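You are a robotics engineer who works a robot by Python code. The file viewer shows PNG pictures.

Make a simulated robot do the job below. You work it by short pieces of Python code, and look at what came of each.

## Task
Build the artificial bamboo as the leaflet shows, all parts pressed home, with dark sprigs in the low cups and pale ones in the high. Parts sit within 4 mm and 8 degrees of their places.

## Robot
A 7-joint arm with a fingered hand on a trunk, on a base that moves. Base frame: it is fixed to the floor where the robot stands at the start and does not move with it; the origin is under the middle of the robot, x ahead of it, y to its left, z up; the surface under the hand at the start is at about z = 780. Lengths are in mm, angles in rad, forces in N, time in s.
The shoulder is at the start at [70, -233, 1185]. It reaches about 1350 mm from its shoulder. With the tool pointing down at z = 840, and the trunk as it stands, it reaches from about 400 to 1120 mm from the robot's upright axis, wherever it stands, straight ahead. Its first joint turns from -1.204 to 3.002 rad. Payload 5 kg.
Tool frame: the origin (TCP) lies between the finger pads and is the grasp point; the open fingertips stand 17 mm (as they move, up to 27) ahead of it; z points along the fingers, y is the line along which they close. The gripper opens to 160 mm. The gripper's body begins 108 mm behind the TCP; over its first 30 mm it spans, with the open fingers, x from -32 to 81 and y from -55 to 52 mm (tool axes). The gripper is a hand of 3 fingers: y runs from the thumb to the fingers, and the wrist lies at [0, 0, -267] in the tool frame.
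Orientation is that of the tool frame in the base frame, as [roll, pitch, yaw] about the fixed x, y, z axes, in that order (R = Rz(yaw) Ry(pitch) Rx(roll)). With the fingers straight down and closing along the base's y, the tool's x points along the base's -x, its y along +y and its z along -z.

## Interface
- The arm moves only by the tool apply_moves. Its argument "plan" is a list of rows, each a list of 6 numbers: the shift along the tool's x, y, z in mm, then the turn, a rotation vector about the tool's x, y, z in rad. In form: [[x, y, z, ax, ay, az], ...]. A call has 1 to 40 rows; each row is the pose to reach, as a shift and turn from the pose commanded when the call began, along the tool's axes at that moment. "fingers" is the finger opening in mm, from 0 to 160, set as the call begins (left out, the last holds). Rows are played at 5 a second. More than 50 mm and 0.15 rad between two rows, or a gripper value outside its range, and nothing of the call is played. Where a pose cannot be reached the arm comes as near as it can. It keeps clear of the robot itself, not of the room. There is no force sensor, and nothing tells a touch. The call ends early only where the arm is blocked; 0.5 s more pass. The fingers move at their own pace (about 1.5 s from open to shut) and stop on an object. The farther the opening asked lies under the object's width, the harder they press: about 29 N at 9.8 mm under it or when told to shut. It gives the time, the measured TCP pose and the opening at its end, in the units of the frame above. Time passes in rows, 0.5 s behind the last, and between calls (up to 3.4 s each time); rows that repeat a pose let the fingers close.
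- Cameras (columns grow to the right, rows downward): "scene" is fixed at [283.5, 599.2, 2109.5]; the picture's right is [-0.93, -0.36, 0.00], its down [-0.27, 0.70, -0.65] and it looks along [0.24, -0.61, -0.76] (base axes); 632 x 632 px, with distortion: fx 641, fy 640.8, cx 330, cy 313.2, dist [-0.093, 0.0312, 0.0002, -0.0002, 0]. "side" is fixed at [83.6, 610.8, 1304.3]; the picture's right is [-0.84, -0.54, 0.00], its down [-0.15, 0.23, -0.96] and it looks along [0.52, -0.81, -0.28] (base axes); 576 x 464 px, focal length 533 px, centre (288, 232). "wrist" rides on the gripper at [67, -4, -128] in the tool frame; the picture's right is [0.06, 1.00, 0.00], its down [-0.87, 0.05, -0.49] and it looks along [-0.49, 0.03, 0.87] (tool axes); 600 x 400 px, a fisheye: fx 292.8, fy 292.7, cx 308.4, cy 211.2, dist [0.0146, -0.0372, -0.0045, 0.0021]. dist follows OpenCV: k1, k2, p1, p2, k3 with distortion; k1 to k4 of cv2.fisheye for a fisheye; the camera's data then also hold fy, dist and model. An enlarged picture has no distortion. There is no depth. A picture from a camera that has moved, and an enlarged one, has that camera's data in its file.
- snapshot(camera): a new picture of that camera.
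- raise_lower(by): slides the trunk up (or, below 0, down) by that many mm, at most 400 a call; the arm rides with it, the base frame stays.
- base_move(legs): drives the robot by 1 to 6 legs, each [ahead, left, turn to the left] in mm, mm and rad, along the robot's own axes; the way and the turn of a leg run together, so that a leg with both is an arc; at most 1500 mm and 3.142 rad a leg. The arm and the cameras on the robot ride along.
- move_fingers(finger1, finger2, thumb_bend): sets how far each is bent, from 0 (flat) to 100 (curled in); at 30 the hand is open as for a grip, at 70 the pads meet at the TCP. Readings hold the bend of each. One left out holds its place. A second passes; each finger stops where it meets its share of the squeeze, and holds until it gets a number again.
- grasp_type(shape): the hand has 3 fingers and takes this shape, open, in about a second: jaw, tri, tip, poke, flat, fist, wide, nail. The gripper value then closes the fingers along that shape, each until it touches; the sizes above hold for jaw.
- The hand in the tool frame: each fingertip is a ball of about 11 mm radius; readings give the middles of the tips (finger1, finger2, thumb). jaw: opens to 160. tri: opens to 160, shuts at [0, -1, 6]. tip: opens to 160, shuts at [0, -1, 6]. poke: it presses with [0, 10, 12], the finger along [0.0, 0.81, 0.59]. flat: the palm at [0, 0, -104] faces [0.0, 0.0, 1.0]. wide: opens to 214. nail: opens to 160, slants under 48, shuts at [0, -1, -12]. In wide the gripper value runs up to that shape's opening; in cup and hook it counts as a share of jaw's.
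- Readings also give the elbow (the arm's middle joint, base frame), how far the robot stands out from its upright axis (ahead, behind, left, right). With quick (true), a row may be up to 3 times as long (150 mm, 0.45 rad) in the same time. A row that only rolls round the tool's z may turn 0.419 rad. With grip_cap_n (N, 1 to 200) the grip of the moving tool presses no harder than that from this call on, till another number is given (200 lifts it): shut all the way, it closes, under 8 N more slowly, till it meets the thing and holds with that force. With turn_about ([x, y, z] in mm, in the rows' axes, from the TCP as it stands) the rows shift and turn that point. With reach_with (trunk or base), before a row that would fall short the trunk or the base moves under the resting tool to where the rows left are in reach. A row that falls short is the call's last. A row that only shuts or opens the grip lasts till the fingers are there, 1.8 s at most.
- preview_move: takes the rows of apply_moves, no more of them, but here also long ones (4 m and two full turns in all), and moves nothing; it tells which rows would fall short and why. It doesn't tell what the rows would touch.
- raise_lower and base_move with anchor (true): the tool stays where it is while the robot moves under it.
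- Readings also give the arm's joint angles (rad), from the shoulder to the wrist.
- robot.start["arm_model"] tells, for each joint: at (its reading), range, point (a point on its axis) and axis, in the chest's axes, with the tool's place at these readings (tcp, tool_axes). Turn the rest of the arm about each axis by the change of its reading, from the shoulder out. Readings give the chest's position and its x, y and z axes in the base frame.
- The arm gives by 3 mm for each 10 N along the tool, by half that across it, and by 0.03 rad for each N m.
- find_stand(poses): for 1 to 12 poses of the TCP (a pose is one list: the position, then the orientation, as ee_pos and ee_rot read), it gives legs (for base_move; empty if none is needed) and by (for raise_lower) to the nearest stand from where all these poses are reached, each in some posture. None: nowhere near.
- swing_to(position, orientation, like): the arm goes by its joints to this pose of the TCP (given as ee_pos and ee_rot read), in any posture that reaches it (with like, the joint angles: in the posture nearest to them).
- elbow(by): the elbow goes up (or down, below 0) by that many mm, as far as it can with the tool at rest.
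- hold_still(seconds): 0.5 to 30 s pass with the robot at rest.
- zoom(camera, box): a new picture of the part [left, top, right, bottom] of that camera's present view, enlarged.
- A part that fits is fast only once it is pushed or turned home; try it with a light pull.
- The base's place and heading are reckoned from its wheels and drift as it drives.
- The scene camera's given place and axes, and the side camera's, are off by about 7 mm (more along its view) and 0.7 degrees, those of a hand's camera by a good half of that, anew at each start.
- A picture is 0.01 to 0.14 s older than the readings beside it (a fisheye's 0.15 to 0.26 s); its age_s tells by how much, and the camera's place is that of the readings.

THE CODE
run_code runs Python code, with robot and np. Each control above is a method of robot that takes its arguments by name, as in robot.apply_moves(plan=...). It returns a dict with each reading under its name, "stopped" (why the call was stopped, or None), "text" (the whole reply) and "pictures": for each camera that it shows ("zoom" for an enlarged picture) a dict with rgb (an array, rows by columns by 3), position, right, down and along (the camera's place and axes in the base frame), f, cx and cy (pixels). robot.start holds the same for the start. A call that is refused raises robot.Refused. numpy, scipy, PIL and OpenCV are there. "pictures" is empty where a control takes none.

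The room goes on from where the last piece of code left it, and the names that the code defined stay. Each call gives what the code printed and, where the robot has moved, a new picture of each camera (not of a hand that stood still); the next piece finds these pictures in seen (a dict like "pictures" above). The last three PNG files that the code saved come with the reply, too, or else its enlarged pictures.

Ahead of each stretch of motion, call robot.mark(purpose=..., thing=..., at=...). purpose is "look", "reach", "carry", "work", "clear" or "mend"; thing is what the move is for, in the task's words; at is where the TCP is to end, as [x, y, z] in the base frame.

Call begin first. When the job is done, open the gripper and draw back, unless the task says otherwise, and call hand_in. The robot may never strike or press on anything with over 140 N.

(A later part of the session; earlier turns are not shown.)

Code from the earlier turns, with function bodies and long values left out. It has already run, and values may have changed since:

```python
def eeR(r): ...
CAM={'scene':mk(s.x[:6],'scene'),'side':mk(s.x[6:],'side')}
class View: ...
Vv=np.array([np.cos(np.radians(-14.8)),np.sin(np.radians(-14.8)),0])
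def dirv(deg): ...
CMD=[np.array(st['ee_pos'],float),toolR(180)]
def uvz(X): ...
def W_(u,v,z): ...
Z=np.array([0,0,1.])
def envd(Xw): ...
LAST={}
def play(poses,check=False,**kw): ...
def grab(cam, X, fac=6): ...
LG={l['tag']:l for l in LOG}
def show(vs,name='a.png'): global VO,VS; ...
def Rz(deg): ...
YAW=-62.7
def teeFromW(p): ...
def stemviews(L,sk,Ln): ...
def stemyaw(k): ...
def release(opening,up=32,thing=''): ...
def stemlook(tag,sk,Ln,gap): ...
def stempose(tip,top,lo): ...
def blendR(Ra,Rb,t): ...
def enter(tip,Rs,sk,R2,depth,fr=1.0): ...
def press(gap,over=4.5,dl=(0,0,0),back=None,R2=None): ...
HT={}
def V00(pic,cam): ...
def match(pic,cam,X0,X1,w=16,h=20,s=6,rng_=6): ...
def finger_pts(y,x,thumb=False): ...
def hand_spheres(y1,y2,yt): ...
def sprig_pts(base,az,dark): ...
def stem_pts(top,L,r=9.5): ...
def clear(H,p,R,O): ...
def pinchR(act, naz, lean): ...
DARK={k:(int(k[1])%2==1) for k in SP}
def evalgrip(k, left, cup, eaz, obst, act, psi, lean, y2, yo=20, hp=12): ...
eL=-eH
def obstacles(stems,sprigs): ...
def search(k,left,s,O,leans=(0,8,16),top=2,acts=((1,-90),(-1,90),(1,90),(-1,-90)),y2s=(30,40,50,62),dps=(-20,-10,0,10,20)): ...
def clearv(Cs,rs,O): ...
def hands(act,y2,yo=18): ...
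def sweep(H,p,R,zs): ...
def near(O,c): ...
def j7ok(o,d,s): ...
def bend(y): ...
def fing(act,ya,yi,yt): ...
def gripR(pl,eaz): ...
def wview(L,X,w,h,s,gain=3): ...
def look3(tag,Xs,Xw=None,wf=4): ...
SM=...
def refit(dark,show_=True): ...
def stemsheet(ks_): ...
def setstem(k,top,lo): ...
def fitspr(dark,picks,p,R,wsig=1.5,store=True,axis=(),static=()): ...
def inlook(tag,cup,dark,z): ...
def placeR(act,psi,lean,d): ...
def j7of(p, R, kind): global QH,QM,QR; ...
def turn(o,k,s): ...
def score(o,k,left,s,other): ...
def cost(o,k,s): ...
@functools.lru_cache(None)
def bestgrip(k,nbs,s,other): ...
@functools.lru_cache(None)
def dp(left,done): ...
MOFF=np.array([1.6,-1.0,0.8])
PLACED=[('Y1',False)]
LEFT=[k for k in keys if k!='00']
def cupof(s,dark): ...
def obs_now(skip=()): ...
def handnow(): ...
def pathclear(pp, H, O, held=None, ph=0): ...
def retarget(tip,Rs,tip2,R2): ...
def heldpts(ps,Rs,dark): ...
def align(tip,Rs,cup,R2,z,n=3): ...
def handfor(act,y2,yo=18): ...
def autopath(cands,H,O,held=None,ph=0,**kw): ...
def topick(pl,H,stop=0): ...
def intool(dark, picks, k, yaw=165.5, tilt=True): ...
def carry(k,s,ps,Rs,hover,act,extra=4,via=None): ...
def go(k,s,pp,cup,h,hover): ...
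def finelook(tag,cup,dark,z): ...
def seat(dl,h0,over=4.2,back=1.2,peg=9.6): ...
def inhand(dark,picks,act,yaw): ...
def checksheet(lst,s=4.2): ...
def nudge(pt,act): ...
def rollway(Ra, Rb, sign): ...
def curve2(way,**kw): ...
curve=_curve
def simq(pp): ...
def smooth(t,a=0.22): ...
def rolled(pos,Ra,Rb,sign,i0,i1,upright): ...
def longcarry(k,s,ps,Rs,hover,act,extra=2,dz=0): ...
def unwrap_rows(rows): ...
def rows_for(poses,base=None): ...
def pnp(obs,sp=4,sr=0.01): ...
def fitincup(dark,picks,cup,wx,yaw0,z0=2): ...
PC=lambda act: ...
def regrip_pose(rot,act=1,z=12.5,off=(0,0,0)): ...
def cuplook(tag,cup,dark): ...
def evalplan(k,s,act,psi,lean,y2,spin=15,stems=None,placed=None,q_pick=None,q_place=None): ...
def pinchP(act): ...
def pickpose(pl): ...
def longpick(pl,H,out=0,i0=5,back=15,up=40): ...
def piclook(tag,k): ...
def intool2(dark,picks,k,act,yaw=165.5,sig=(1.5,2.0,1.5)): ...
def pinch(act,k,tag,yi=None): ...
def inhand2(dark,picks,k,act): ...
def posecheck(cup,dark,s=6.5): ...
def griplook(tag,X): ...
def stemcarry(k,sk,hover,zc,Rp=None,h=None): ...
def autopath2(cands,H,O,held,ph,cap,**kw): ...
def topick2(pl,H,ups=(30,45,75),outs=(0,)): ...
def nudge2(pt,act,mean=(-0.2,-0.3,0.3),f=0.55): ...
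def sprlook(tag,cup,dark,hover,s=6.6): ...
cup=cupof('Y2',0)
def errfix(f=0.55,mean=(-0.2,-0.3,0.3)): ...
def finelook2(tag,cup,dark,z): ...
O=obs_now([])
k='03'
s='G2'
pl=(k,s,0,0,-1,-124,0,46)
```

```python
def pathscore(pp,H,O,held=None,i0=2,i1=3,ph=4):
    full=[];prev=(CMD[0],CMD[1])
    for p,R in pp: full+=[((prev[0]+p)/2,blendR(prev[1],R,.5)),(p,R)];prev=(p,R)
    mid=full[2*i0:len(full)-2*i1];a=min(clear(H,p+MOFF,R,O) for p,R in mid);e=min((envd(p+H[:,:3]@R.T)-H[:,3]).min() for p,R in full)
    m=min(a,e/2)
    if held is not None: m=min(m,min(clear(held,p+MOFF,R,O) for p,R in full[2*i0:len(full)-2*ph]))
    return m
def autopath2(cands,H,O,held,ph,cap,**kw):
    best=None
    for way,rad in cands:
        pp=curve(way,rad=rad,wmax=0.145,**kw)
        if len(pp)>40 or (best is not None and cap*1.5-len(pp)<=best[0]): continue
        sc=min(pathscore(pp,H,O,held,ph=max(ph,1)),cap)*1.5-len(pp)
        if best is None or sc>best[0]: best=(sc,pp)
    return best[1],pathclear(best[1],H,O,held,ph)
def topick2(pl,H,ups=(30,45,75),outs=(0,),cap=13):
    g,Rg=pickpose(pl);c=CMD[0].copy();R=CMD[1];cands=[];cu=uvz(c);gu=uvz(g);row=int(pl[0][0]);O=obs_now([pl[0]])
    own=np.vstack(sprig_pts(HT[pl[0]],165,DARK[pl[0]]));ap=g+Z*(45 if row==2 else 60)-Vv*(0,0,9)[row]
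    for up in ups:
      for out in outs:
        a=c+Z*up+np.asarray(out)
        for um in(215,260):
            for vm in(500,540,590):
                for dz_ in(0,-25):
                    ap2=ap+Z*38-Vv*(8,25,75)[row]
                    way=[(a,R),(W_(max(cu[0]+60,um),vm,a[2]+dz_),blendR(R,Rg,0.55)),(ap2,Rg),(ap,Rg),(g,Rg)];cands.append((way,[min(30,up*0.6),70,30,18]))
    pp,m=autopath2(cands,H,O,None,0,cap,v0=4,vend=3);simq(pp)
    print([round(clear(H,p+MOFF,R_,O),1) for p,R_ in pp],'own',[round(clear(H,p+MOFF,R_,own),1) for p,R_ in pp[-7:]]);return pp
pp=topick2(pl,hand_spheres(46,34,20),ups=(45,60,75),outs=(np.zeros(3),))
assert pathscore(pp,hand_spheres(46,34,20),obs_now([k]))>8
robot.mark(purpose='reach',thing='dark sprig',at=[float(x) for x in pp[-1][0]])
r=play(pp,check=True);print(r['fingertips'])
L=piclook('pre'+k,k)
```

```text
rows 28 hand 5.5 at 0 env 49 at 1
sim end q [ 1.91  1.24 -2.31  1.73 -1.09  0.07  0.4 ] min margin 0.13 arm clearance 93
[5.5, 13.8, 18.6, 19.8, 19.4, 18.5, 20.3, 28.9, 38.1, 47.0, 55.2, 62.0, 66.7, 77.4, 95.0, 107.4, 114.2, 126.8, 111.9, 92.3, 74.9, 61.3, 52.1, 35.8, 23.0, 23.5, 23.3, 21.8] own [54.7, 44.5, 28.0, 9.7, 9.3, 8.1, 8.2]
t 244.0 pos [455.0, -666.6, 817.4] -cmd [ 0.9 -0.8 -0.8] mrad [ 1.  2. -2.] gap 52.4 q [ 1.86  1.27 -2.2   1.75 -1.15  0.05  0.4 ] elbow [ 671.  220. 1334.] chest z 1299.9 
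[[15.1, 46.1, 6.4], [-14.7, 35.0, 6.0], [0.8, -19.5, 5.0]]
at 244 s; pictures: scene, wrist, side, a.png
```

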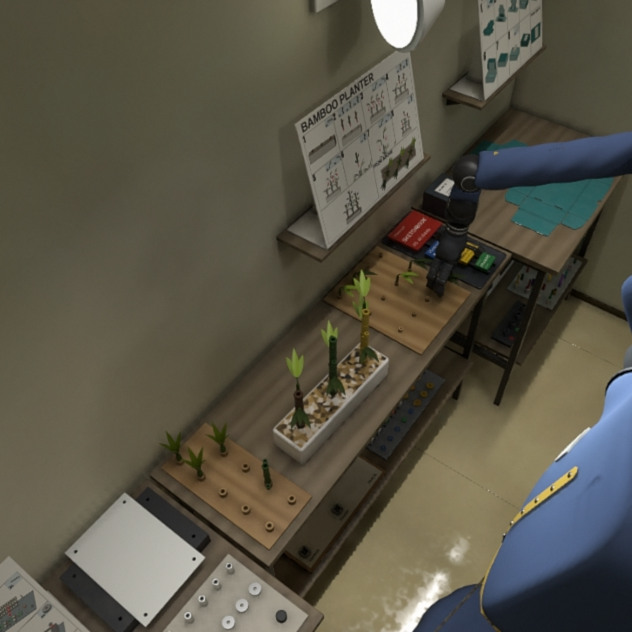

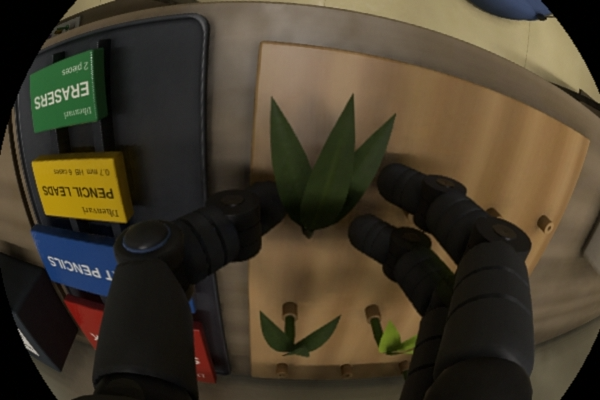

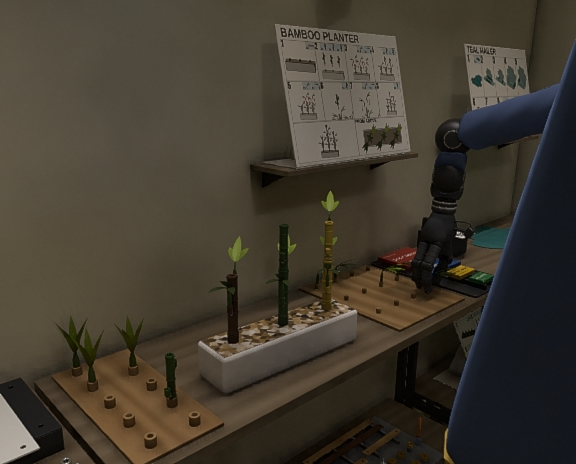

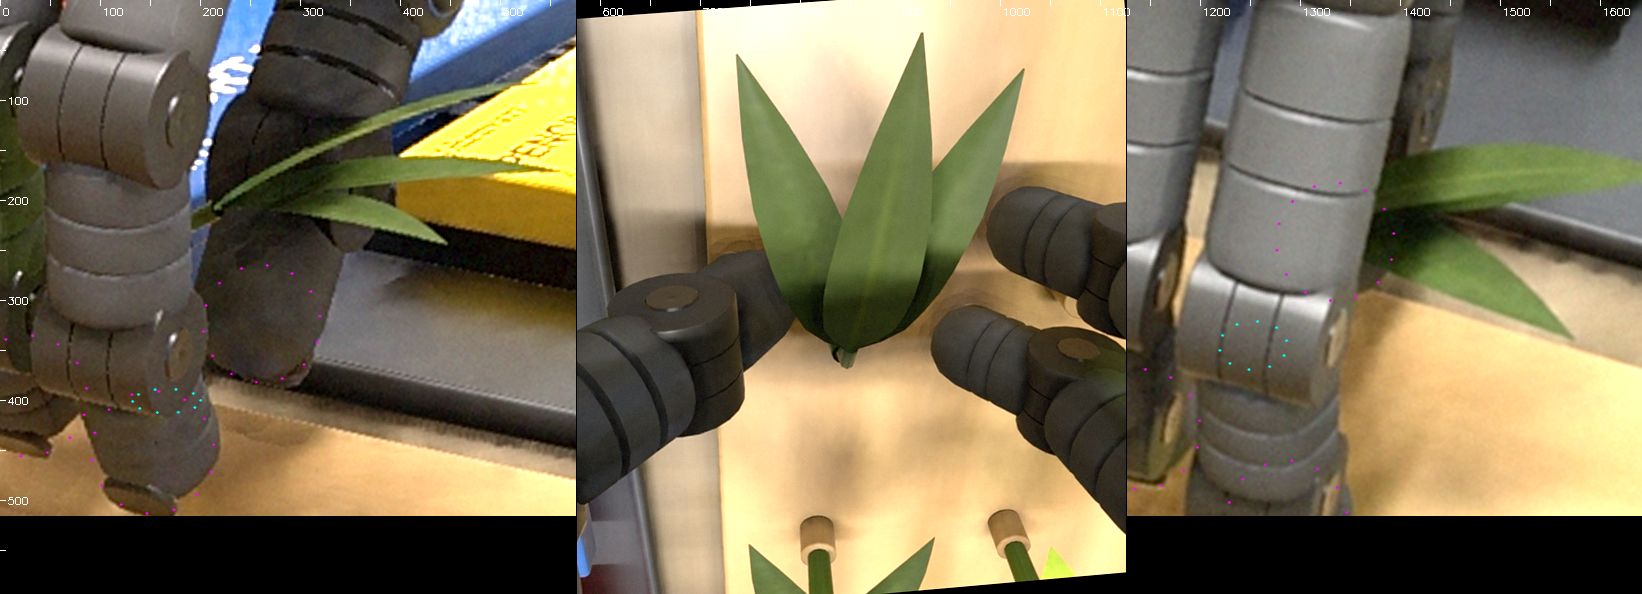

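```python
pt,p_,R_,ho=intool2(1,dict(L=[(448,243),(1574,337),(1024,68)],R=[(737,54)],M=[(922,32)],top=[(844,352)]),k,-1)
```

```text
res [-0.5 -0.2  0.3  0.  -0.3 -0.2  0.  -0.2  0.1  0.1  0.2  0.3] sprig-HT [-0.4 -0.1 -0.7] yaw 164.9 tilt (x,y) deg [-2.1  0.5] hand offset [-0.5 -1.5  0.3] 
   in tool [-8.3  1.   3.5] world offset from pinch centre [1.  1.2 0.6]
at 244 s; pictures: none, as the robot has not moved
```

```python
L=pinch(-1,k,'grip'+k)
pv=robot.preview_move(plan=[[0,0,0,0,0,0]]);print((np.array(pv[[k_ for k_ in pv if 'fingertips' in k_][0]])-CMD[0])@CMD[1])
```

```text
[[15.1, 46.1, 6.4], [-14.4, 12.6, 4.2], [-0.2, -9.1, 4.7]] [52.0, 70.0, 70.0]
[[ 14.85  45.5    6.99]
 [-15.39  13.     4.5 ]
 [ -0.58  -9.43   3.76]]
at 245 s; pictures: scene, wrist, side, a.png
```

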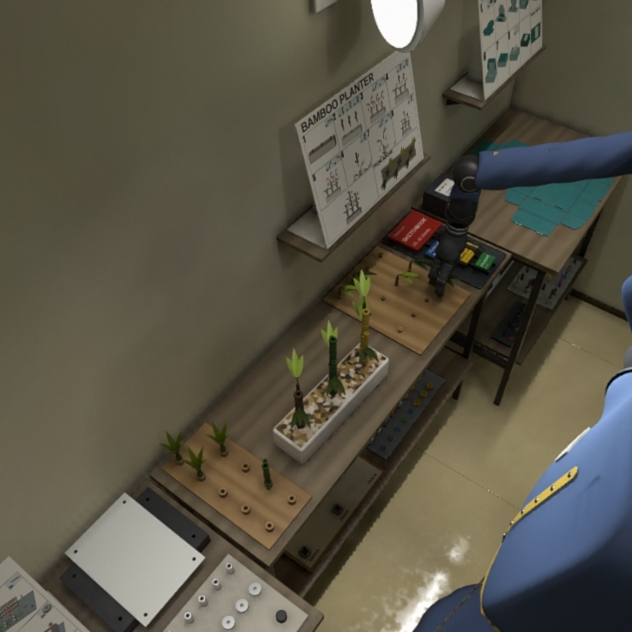

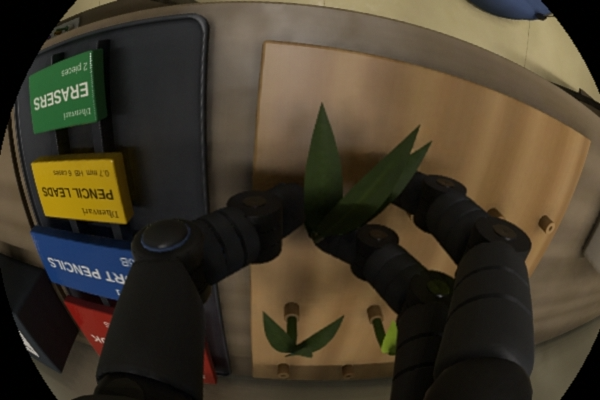

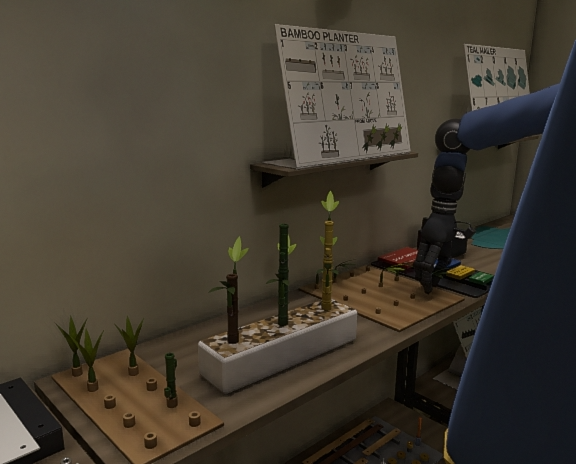

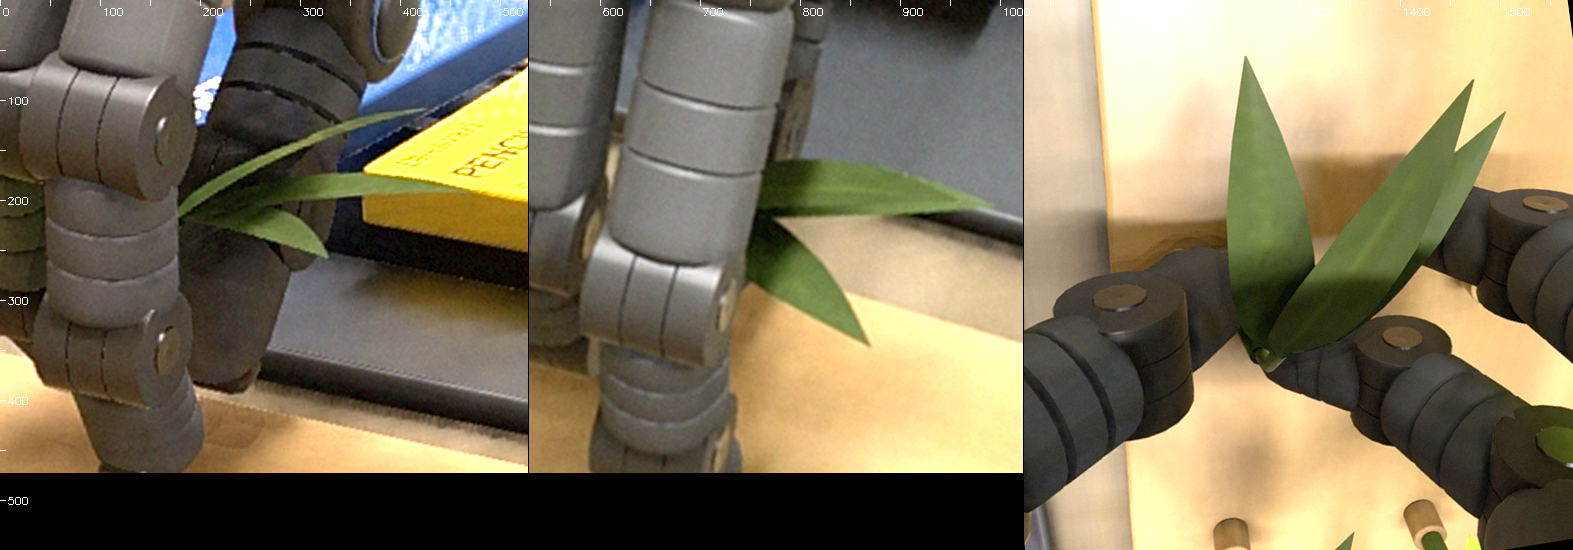

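```python
for t in('grip00','hov00','grip01','hov01','grip10','hov10','grip11','hov11','grip23','hov23','grip22','hov22','grip02','hov02'): print(t,LG[t]['r']['fingertips'])
ps,Rs=inhand2(1,dict(L=[(329,258),(871,346),(1505,112)],R=[(1245,56)],M=[(424,111),(992,207),(1473,79)],top=[(1265,357)]),k,-1)
pp,m,cup,h=carry(k,s,ps,Rs,7,-1,extra=6);simq(pp)
print([uvz(p).round().tolist() for p,_ in pp])
```

```text
grip00 [[14.3, 11.9, 4.1], [-16.1, 53.8, 5.9], [0.1, -8.5, 4.9]]
hov00 [[14.3, 11.9, 4.1], [-16.1, 53.8, 5.9], [0.2, -8.0, 2.5]]
grip01 [[15.0, 46.6, 7.3], [-15.0, 11.3, 4.1], [-0.1, -8.0, 2.9]]
hov01 [[15.0, 46.6, 7.3], [-14.9, 11.7, 4.2], [0.0, -7.0, 1.6]]
grip10 [[15.0, 46.6, 7.3], [-14.3, 9.7, 3.7], [0.0, -10.3, 3.7]]
hov10 [[15.0, 46.6, 7.3], [-14.3, 9.7, 3.7], [0.0, -10.3, 3.7]]
grip11 [[15.5, 53.9, 6.9], [-16.0, 9.1, 4.8], [-0.6, -10.0, 3.7]]
hov11 [[15.5, 53.9, 6.9], [-16.0, 9.1, 4.8], [-0.6, -10.0, 3.7]]
grip23 [[14.9, 9.0, 3.2], [-14.8, 46.2, 7.4], [0.0, -10.0, 5.6]]
hov23 [[14.9, 9.0, 3.2], [-14.8, 46.2, 7.4], [-0.1, -10.2, 4.0]]
grip22 [[15.4, 10.2, 2.3], [-14.8, 46.2, 7.4], [-0.1, -9.5, 4.9]]
hov22 [[15.6, 7.4, 2.0], [-14.8, 46.2, 7.4], [0.9, -11.9, 3.0]]
grip02 [[15.2, 10.3, 3.1], [-15.4, 40.2, 5.8], [-0.2, -9.9, 4.8]]
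hov02 [[15.2, 10.3, 3.1], [-15.4, 40.2, 5.8], [-0.2, -9.9, 4.8]]
   res [ -0.2   0.4   0.6   2.2   0.    0.5   0.9   0.1   2.7  -0.2 -14.6  -5.1  -0.4  -0.9  -0.8   0.4] sprig-HT [1.3 4.4 0.5] yaw 154.8 tilt (x,y) deg [-0.1  2.1] hand offset [2.  0.4 0.9] 
   in tool [-9.8  3.6  2.4] world offset from pinch centre [2.9 3.4 1.9]
pinch in tool [-9.76  3.64  2.42]
seated: hand 2.7 env 168 axis [ 0.08  0.04 -1.  ]
rows 22 hand 5.2 at 16 env 98 at 1 held 7.9 at 13
sim end q [ 1.97  0.61 -1.87  2.15 -1.27  0.18  2.02] min margin 0.08 arm clearance 93
[[528.0, 609.0, 827.0], [528.0, 609.0, 848.0], [528.0, 609.0, 879.0], [521.0, 609.0, 907.0], [500.0, 607.0, 928.0], [465.0, 605.0, 945.0], [425.0, 602.0, 966.0], [386.0, 599.0, 986.0], [346.0, 597.0, 1006.0], [307.0, 594.0, 1027.0], [267.0, 591.0, 1045.0], [224.0, 590.0, 1057.0], [180.0, 590.0, 1061.0], [135.0, 590.0, 1065.0], [94.0, 590.0, 1068.0], [59.0, 589.0, 1070.0], [32.0, 587.0, 1069.0], [11.0, 584.0, 1068.0], [-1.0, 583.0, 1064.0], [4.0, 590.0, 1054.0], [8.0, 594.0, 1042.0], [8.0, 594.0, 1036.0]]
at 245 s; pictures: none, as the robot has not moved
```

```python
ps,Rs=inhand2(1,dict(L=[(329,258),(871,346),(1505,112)],R=[(1245,56),(992,207)],M=[(424,111),(1473,79)],top=[(1265,357)]),k,-1)
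def carry(k,s,ps,Rs,hover,act,extra=4,cap=14,vms=(500,545,590),dzs=(35,60,90)):
    d=DARK[k];cup=cupof(s,d);Rs=Rs@Rz(extra*act);tip=ps+Rs@SM[d]['tip'];e=dirv(YAW+180*d)
    h,Rh=retarget(tip,Rs,cup+Z*hover,Rz(YAW+180*d));held=heldpts(ps,Rs,d);H=handnow();O=obs_now([k])
    hs=h-Z*(hover+10);print('seated: hand',round(clear(H,hs+MOFF,Rh,O),1),'env',round((envd(hs+H[:,:3]@Rh.T)-H[:,3]).min()),'axis',Rh[:,2])
    c=CMD[0].copy();R=CMD[1];hu=uvz(h);row=int(k[0]);cands=[];out=-Vv*(0,25,70)[row]
    for zc in h[2]+np.array(dzs):
        for vm in vms:
            for fr in(0.55,0.8):
                first=[(c+Z*20,R),(c+Z*(95 if row<2 else 70)+out,R)]
                mid=[(W_(max(250,hu[0]+90),vm,zc-15),blendR(R,Rh,fr)),(W_(hu[0]+45,(vm if d else 0.5*(vm+hu[1])),zc),Rh)]
                last=[(h+Z*30+e*(20 if d else 0),Rh),(h+Z*13,Rh),(h,Rh)] if d else [(np.r_[h[:2],zc-8],Rh),(h,Rh)]
                cands.append((first+mid+last,[0,35]+[50]*len(mid)+([14,8] if d else [20])))
    pp,m=autopath2(cands,H,O,held,4,cap,v0=3,vend=3);simq(pp)
    print('hand',[round(clear(H,p+MOFF,R_,O)) for p,R_ in pp],'\nheld',[round(clear(held,p+MOFF,R_,O)) for p,R_ in pp])
    return pp,m,cup,h
pp,m,cup,h=carry(k,s,ps,Rs,7,-1,extra=6)
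print([uvz(p).round().tolist() for p,_ in pp])
```

```text
res [-0.6  0.4  0.   0.7  0.2  0.3  0.6  0.1 -0.5 -0.9  1.6 -0.5 -0.5 -0.2 -0.7 -0.2] sprig-HT [ 1.4  3.6 -0.4] yaw 154.9 tilt (x,y) deg [0.3 1.9] hand offset [ 2.4 -0.5  0.2] 
   in tool [-9.5  3.7  2.6] world offset from pinch centre [2.7 3.5 1.6]
seated: hand 2.9 env 169 axis [ 0.09  0.04 -1.  ]
rows 23 hand 5.9 at 22 env 98 at 1 held 17.3 at 20
sim end q [ 2.    0.6  -1.9   2.15 -1.25  0.18  2.03] min margin 0.05 arm clearance 93
hand [20, 19, 18, 38, 65, 79, 110, 142, 120, 108, 104, 96, 81, 79, 85, 72, 55, 39, 29, 24, 12, 6, 6] 
held [36, 28, 26, 35, 58, 78, 105, 141, 169, 155, 142, 128, 106, 94, 83, 75, 74, 51, 37, 30, 17, 11, 6]
[[528.0, 609.0, 827.0], [528.0, 609.0, 848.0], [528.0, 609.0, 880.0], [521.0, 606.0, 908.0], [501.0, 599.0, 927.0], [468.0, 586.0, 944.0], [431.0, 571.0, 963.0], [393.0, 556.0, 983.0], [356.0, 542.0, 1002.0], [318.0, 527.0, 1021.0], [280.0, 512.0, 1040.0], [239.0, 503.0, 1054.0], [195.0, 500.0, 1060.0], [150.0, 500.0, 1064.0], [106.0, 500.0, 1067.0], [67.0, 506.0, 1069.0], [37.0, 525.0, 1069.0], [18.0, 548.0, 1068.0], [4.0, 567.0, 1067.0], [-3.0, 580.0, 1064.0], [4.0, 590.0, 1054.0], [8.0, 594.0, 1042.0], [8.0, 594.0, 1036.0]]
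at 245 s; pictures: none, as the robot has not moved
```

```python
L=go(k,s,pp,cup,h,7)
```

```text
t 251.0 pos [570.4, -160.6, 1037.3] -cmd [-2.2 -0.6  1.1] mrad [0. 2. 5.] gap 43.0 q [ 2.08  0.57 -2.    2.17 -1.16  0.2   2.05] elbow [ 425.  459. 1527.] chest z 1299.7 
[[15.1, 46.1, 6.4], [-14.9, 4.8, 1.1], [0.2, -10.1, 4.5]]
at 251 s; pictures: scene, wrist, side, a.png
```

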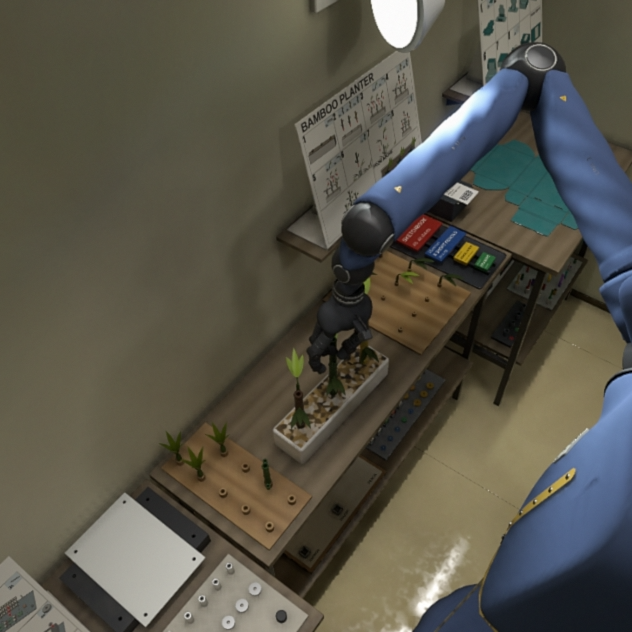

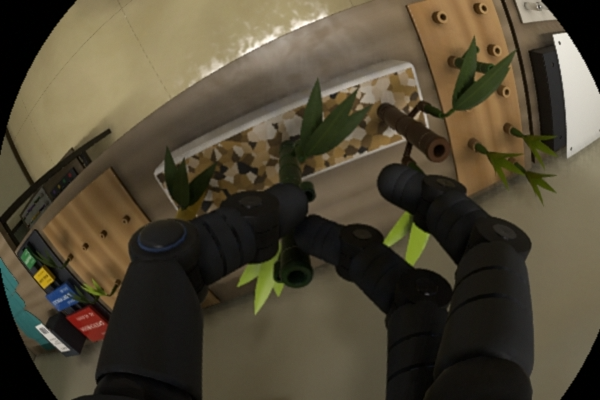

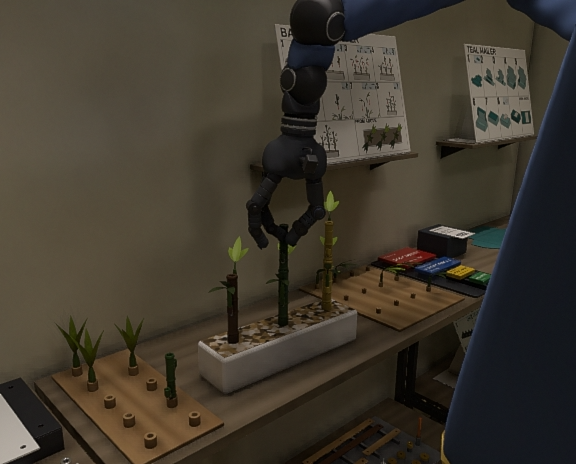

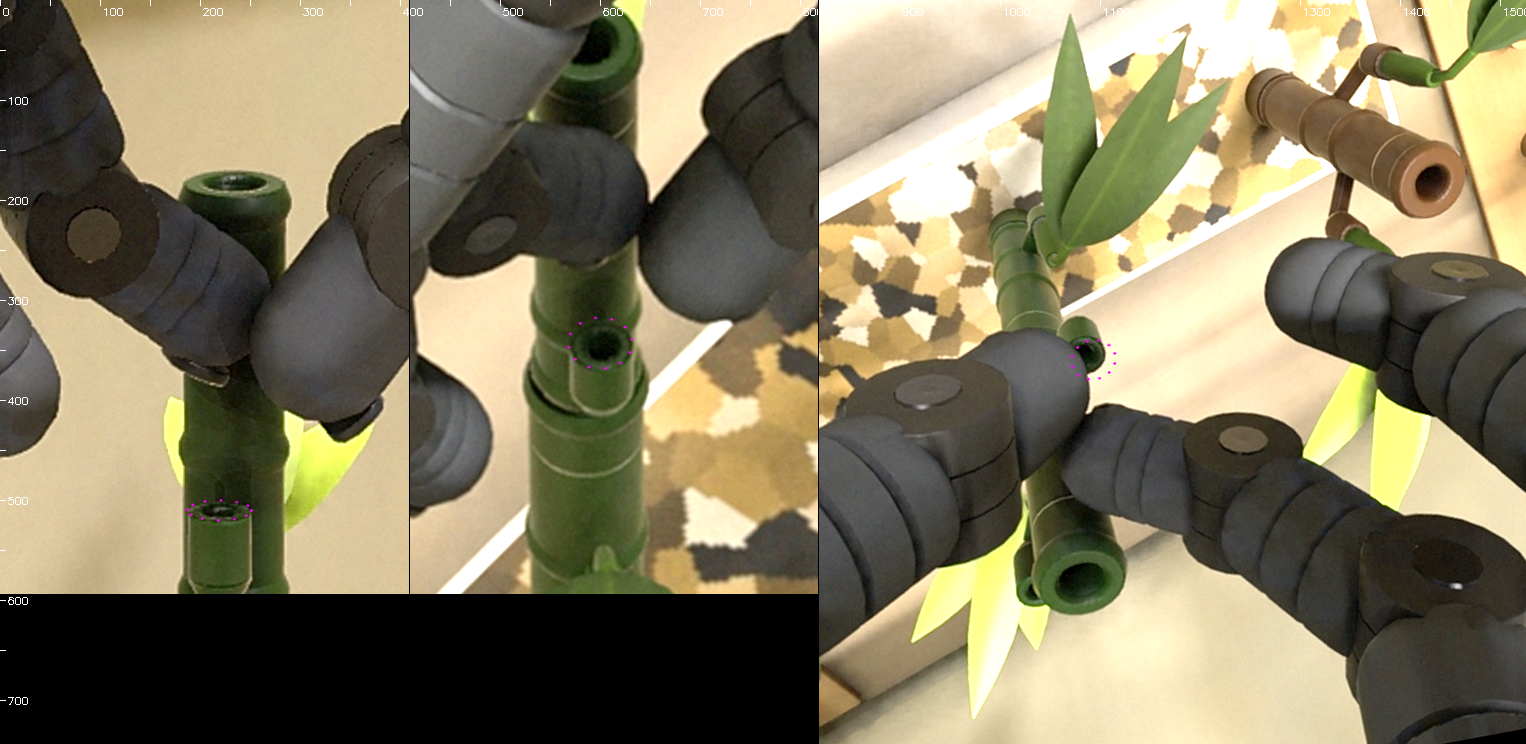

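```python
LEFT.append('03')
X=HT['03']+Z*25+dirv(165)*20
vs=[View(grab(cam,X,2.5),CAM[cam],X,170,130,4.5,gain=3.2).circ(HT['03'],5.75,(0,255,255),n=10) for cam in('side','scene')]
show(vs)
```

```text
at 251 s; pictures: a.png
```

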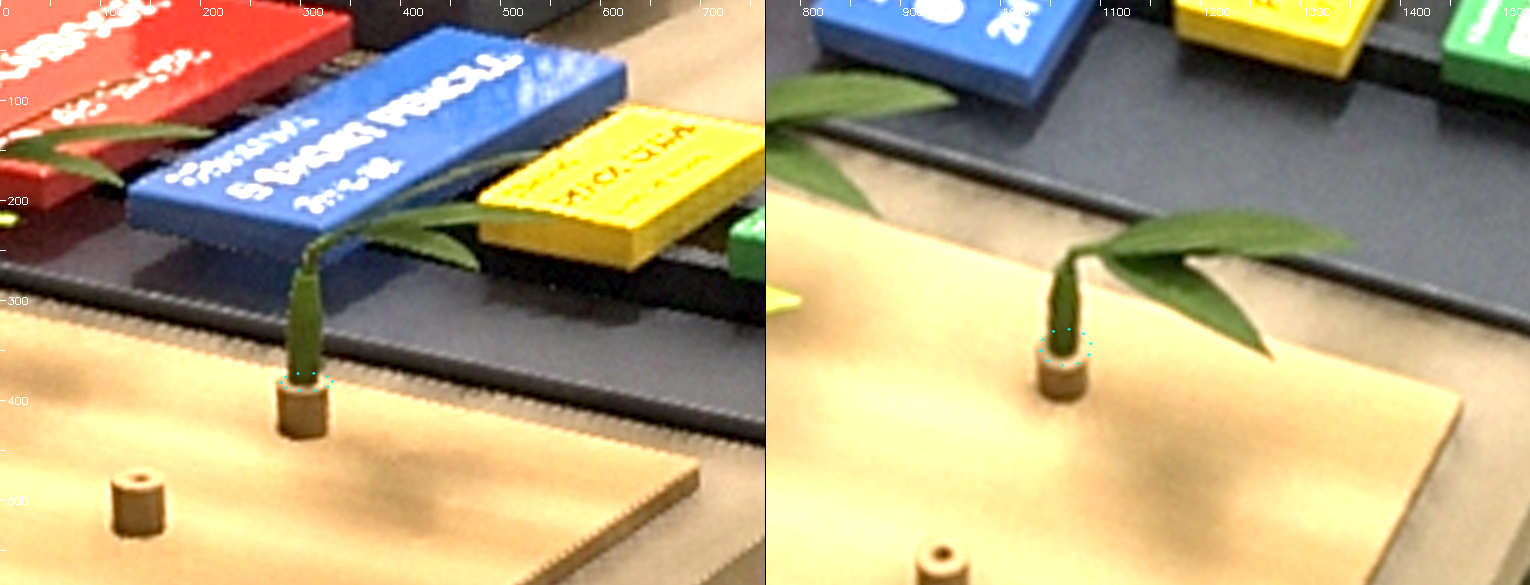

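```python
HT['03']=HT['03']-[-0.7,-2,0]+[0.3,-0.5,0]
p2,R2=fitspr(1,dict(L=[(480,270),(1273,359)],R=[(1357,245)],top=[(305,270),(1066,268)],sh=[(303,384),(1062,352)]),HT['03'],Rz(160),store=False)
print(p2-HT['03'])
O=obs_now([])
for y in((46,20,20),(46,18,18)): print(y,[round(clear(hand_spheres(*y),CMD[0]+MOFF+Z*z,CMD[1],O),1) for z in(0,10,20,30,40,50,60,70)])
pl=(k,s,0,0,-1,-127,0,46)
pp=topick2(pl,hand_spheres(46,20,20),ups=(30,45,60),outs=(np.zeros(3),eL*20,eL*40))
```

```text
res {'L0': [-0.4, -1.6], 'R2': [5.1, 0.3], 'top3': [-0.6, 3.4], 'top4': [-1.5, -0.2], 'sh6': [0.5, -1.7]} wrist shift [0. 0. 0.]
   tip [ 464.76 -668.32  792.96] +- [0.27 0.63 0.42] yaw 157.9 tilt (x,y) deg [-1.4  0.7]
[-0.34 -0.97 -0.5 ]
(46, 20, 20) [11.6, 11.6, 12.2, 15.6, 21.4, 28.6, 36.6, 45.3]
(46, 18, 18) [10.0, 10.0, 10.6, 14.1, 20.1, 27.4, 35.6, 44.4]
rows 22 hand 11.4 at 1 env 98 at 18
sim end q [ 1.98  1.23 -2.39  1.75 -1.06  0.09  0.47] min margin 0.14 arm clearance 93
[11.6, 14.2, 15.8, 16.4, 34.6, 43.9, 43.8, 57.0, 62.3, 71.1, 84.7, 110.4, 120.7, 92.3, 71.7, 63.0, 44.5, 25.7, 18.0, 19.5, 20.9, 20.0] own [54.7, 44.2, 27.1, 8.7, 9.2, 8.2, 8.3]
at 251 s; pictures: none, as the robot has not moved
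```

```python
robot.mark(purpose='mend',thing='dark sprig',at=[float(x) for x in pp[-1][0]])
r=fing(-1,20,None,20)
r=play(pp,check=True);print(r['fingertips'])
L=piclook('pre2'+k,k)
```

```text
tips [[15.1, 46.1, 6.4], [-14.9, 19.8, 6.8], [-0.9, -22.3, 4.6]] [52.0, 65.0, 65.0] 54.8 None
t 256.8 pos [456.7, -664.3, 818.2] -cmd [ 1.5 -0.4 -0. ] mrad [0. 1. 5.] gap 54.8 q [ 1.86  1.26 -2.2   1.75 -1.16  0.05  0.45] elbow [ 671.  218. 1333.] chest z 1294.6 
[[15.1, 46.1, 6.4], [-14.9, 19.8, 6.8], [-0.9, -22.3, 4.6]]
at 257 s; pictures: scene, wrist, side, a.png
```

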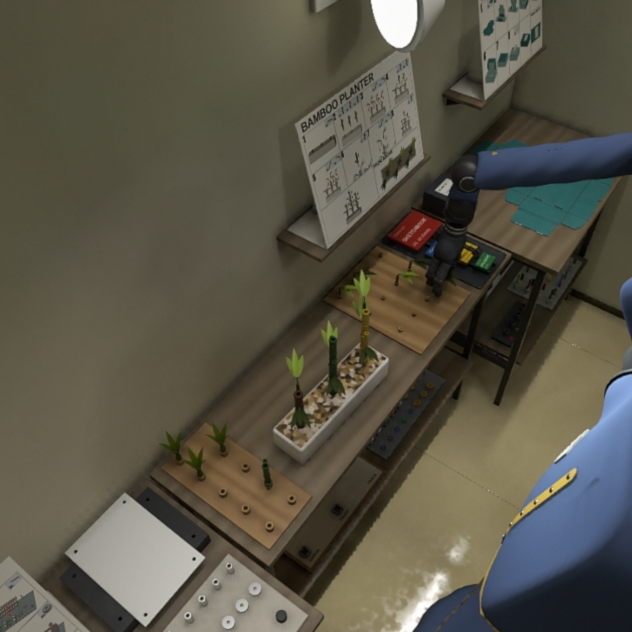

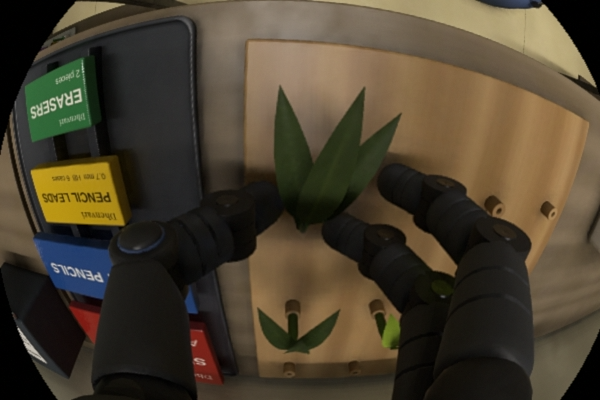

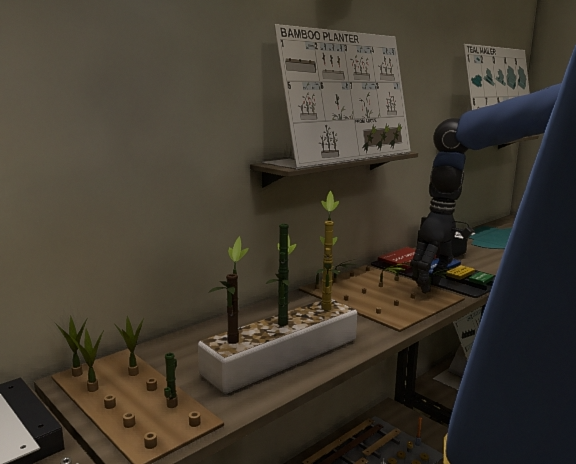

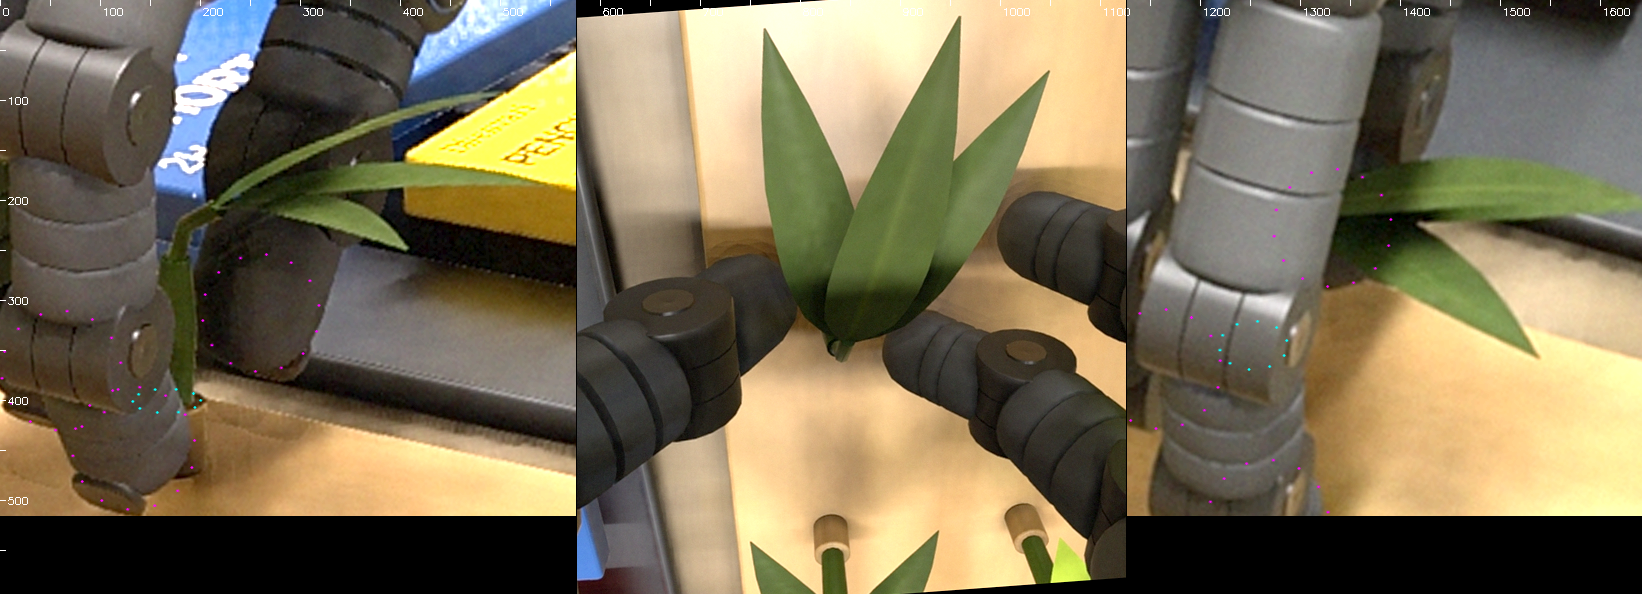

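```python
pt,p_,R_,ho=intool2(1,dict(L=[(409,250),(1540,359),(1049,70)],R=[(764,28)],M=[(960,15)],top=[(838,344),(176,258)]),k,-1,yaw=158)
```

```text
res [-0.5 -0.1  0.3  0.1 -0.2 -0.5  0.3 -0.3 -0.2  0.5  0.3  0.6  0.3 -0.3] sprig-HT [-0.9 -0.9 -0.7] yaw 157.4 tilt (x,y) deg [-1.9  0.4] hand offset [ 1.9 -0.5  0.4] 
   in tool [-5.5 -2.1  4.1] world offset from pinch centre [-2.3 -1.2 -0.3]
at 257 s; pictures: none, as the robot has not moved
```

```python
def pinch(act,k,tag,yi=None,X=None):
    fa='finger1' if act>0 else 'finger2';kw={fa:74.0,'thumb_bend':71.4}
    if yi is not None: kw['finger2' if act>0 else 'finger1']=bend(yi)
    r=robot.move_fingers(**kw);LAST['r']=r;T=np.array(r['fingertips']);gap=T[0 if act>0 else 1,1]-T[2,1];print(r['fingertips'],r['bend'],'sum',round(gap,1))
    X=HT[k]+Z*38+dirv(165+16*act)*30;L=look3(tag,X,X,2.4)
    show([View(L['side'],CAM['side'],X,96,86,5.5,gain=3.3),View(L['scene'],CAM['scene'],X,90,86,5.5,gain=3.3),wview(L,X,100,100,5.5,2.6)]);return L
nudge2(pinchP(-1)+(pt-pinchP(-1))*0.8,-1)
L=pinch(-1,k,'grip2'+k)
```

```text
nudge [-1.  -1.  -0.2]
t 257.8 pos [456.8, -665.6, 817.3] -cmd [ 2.5 -0.7 -0.7] mrad [0. 1. 5.] gap 54.8 q [ 1.86  1.27 -2.2   1.75 -1.16  0.05  0.45] elbow [ 672.  216. 1330.] chest z 1294.6 
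[[15.1, 46.1, 6.4], [-15.2, 8.1, 3.1], [0.1, -9.6, 4.0]] [52.0, 72.0, 70.0] sum 17.7
at 259 s; pictures: scene, wrist, side, a.png
```

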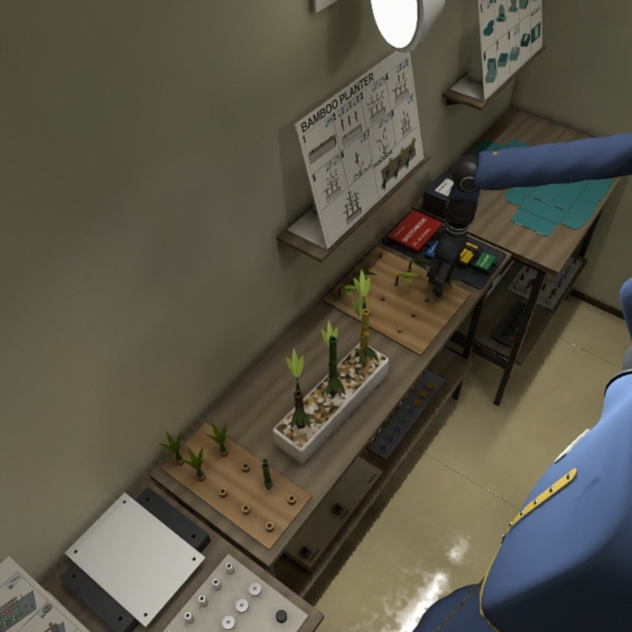

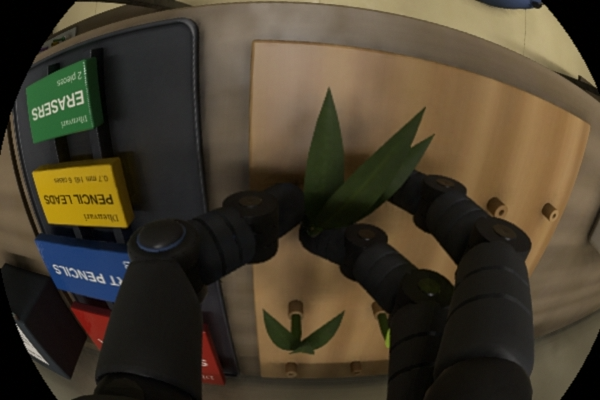

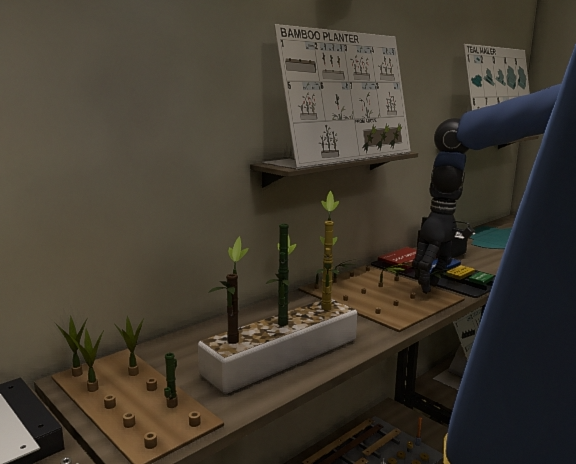

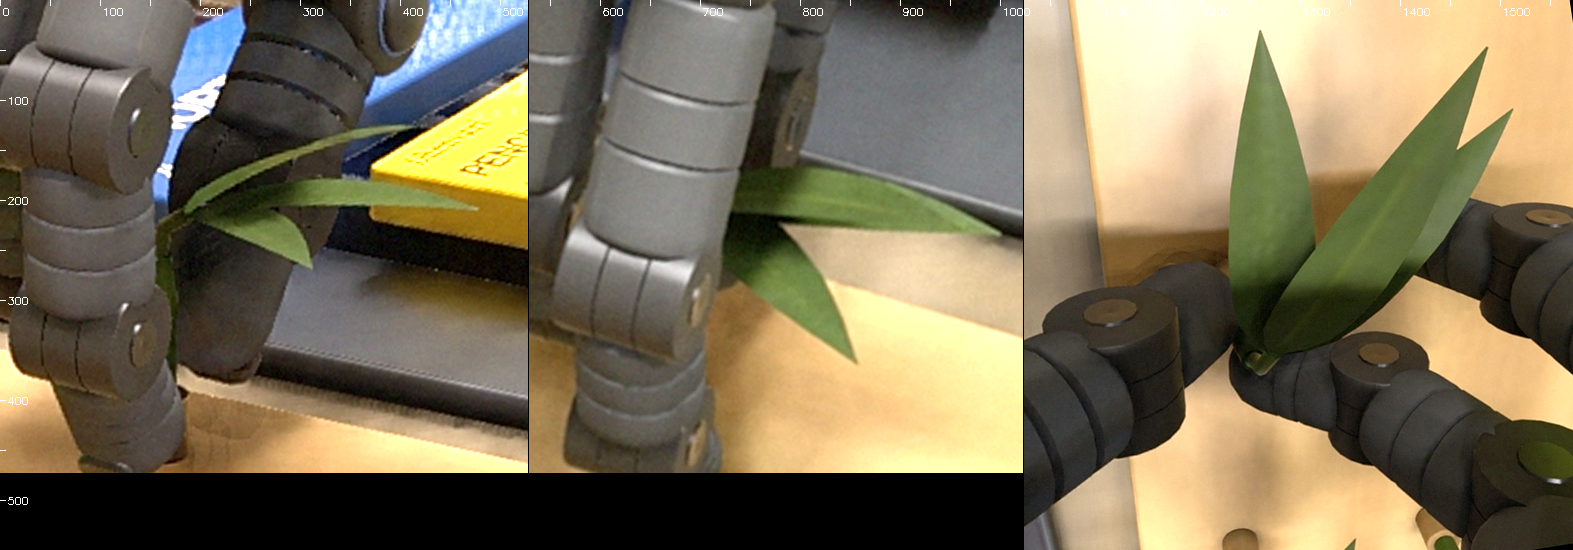

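```python
pt,p_,R_,ho=intool2(1,dict(L=[(313,269),(857,363),(1512,109)],R=[(1260,30),(479,209),(1004,236)],M=[(1487,46)],top=[(1256,360)]),k,-1,yaw=148)
T=np.array(LAST['r']['fingertips']);print('centre',(T[1]+T[2])/2,'dist',np.linalg.norm(T[1]-pt),np.linalg.norm(T[2]-pt))
L1=LG['grip10'];L2=LG['grip11'];vs=[]
for L_ in(LG['grip01'],L1,L2,LG['grip03'],L):
    r=L_['r'];X=np.array(r['ee_pos'])+eeR(r)@[-7.5,0,4];v=wview(L_,X,40,40,8,4);T=np.array(r['ee_pos'])+np.array(r['fingertips'])@eeR(r).T
    v.dots(T,(255,0,0),2);vs.append(v)
show(vs)
```

```text
res [ 0.  -0.8  1.1  0.6 -0.  -0.1  0.5  0.   0.3  1.4 -1.6 -1.1 -0.   0.2 -0.7 -0.3] sprig-HT [-0.6  1.6  1.7] yaw 148.3 tilt (x,y) deg [-2.   2.5] hand offset [2.1 0.7 0.2] 
   in tool [-6.6  1.5  2.2] world offset from pinch centre [-0.5  2.   1.8]
centre [-7.55 -0.75  3.55] dist 10.82884498174244 13.135309379920306
at 259 s; pictures: a.png
```

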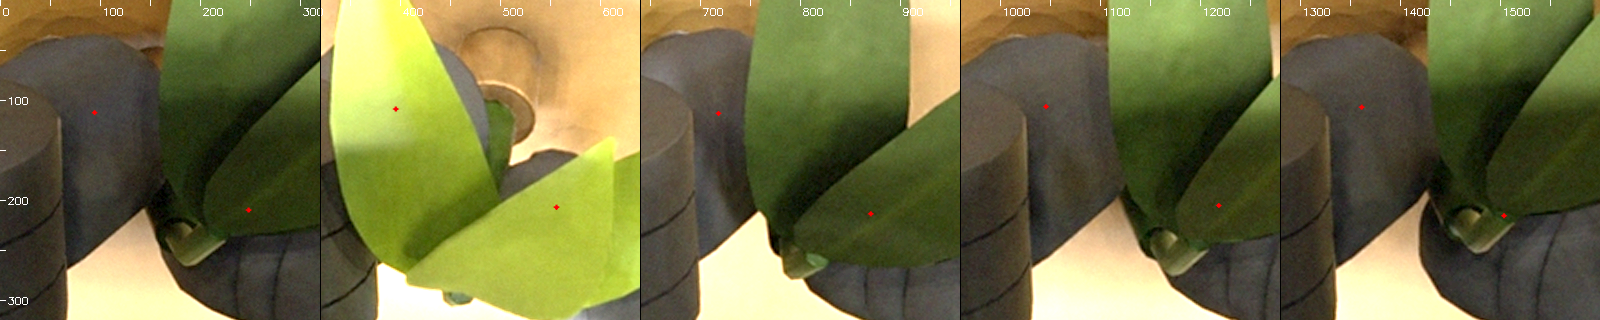

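```python
r=fing(-1,16,None,16)
c=CMD[0].copy();R=CMD[1];pc=c+R@pinchP(-1);R2=Rz(-9)@R;dl=np.array([-1.5,0.4,0.3])
play([(pc+dl*t-blendR(R,R2,t)@pinchP(-1),blendR(R,R2,t)) for t in(0.55,1)])
L=piclook('pre3'+k,k)
```

```text
tips [[15.1, 46.1, 6.4], [-15.1, 17.4, 5.9], [-0.2, -18.1, 4.5]] [52.0, 67.0, 67.0] 51.1 None
t 261.0 pos [454.0, -664.7, 817.2] -cmd [ 0.8 -1.3 -1.1] mrad [4. 2. 5.] gap 51.2 q [ 1.85  1.28 -2.17  1.76 -1.17  0.03  0.61] elbow [ 674.  213. 1328.] chest z 1294.6
at 261 s; pictures: scene, wrist, side, a.png
```

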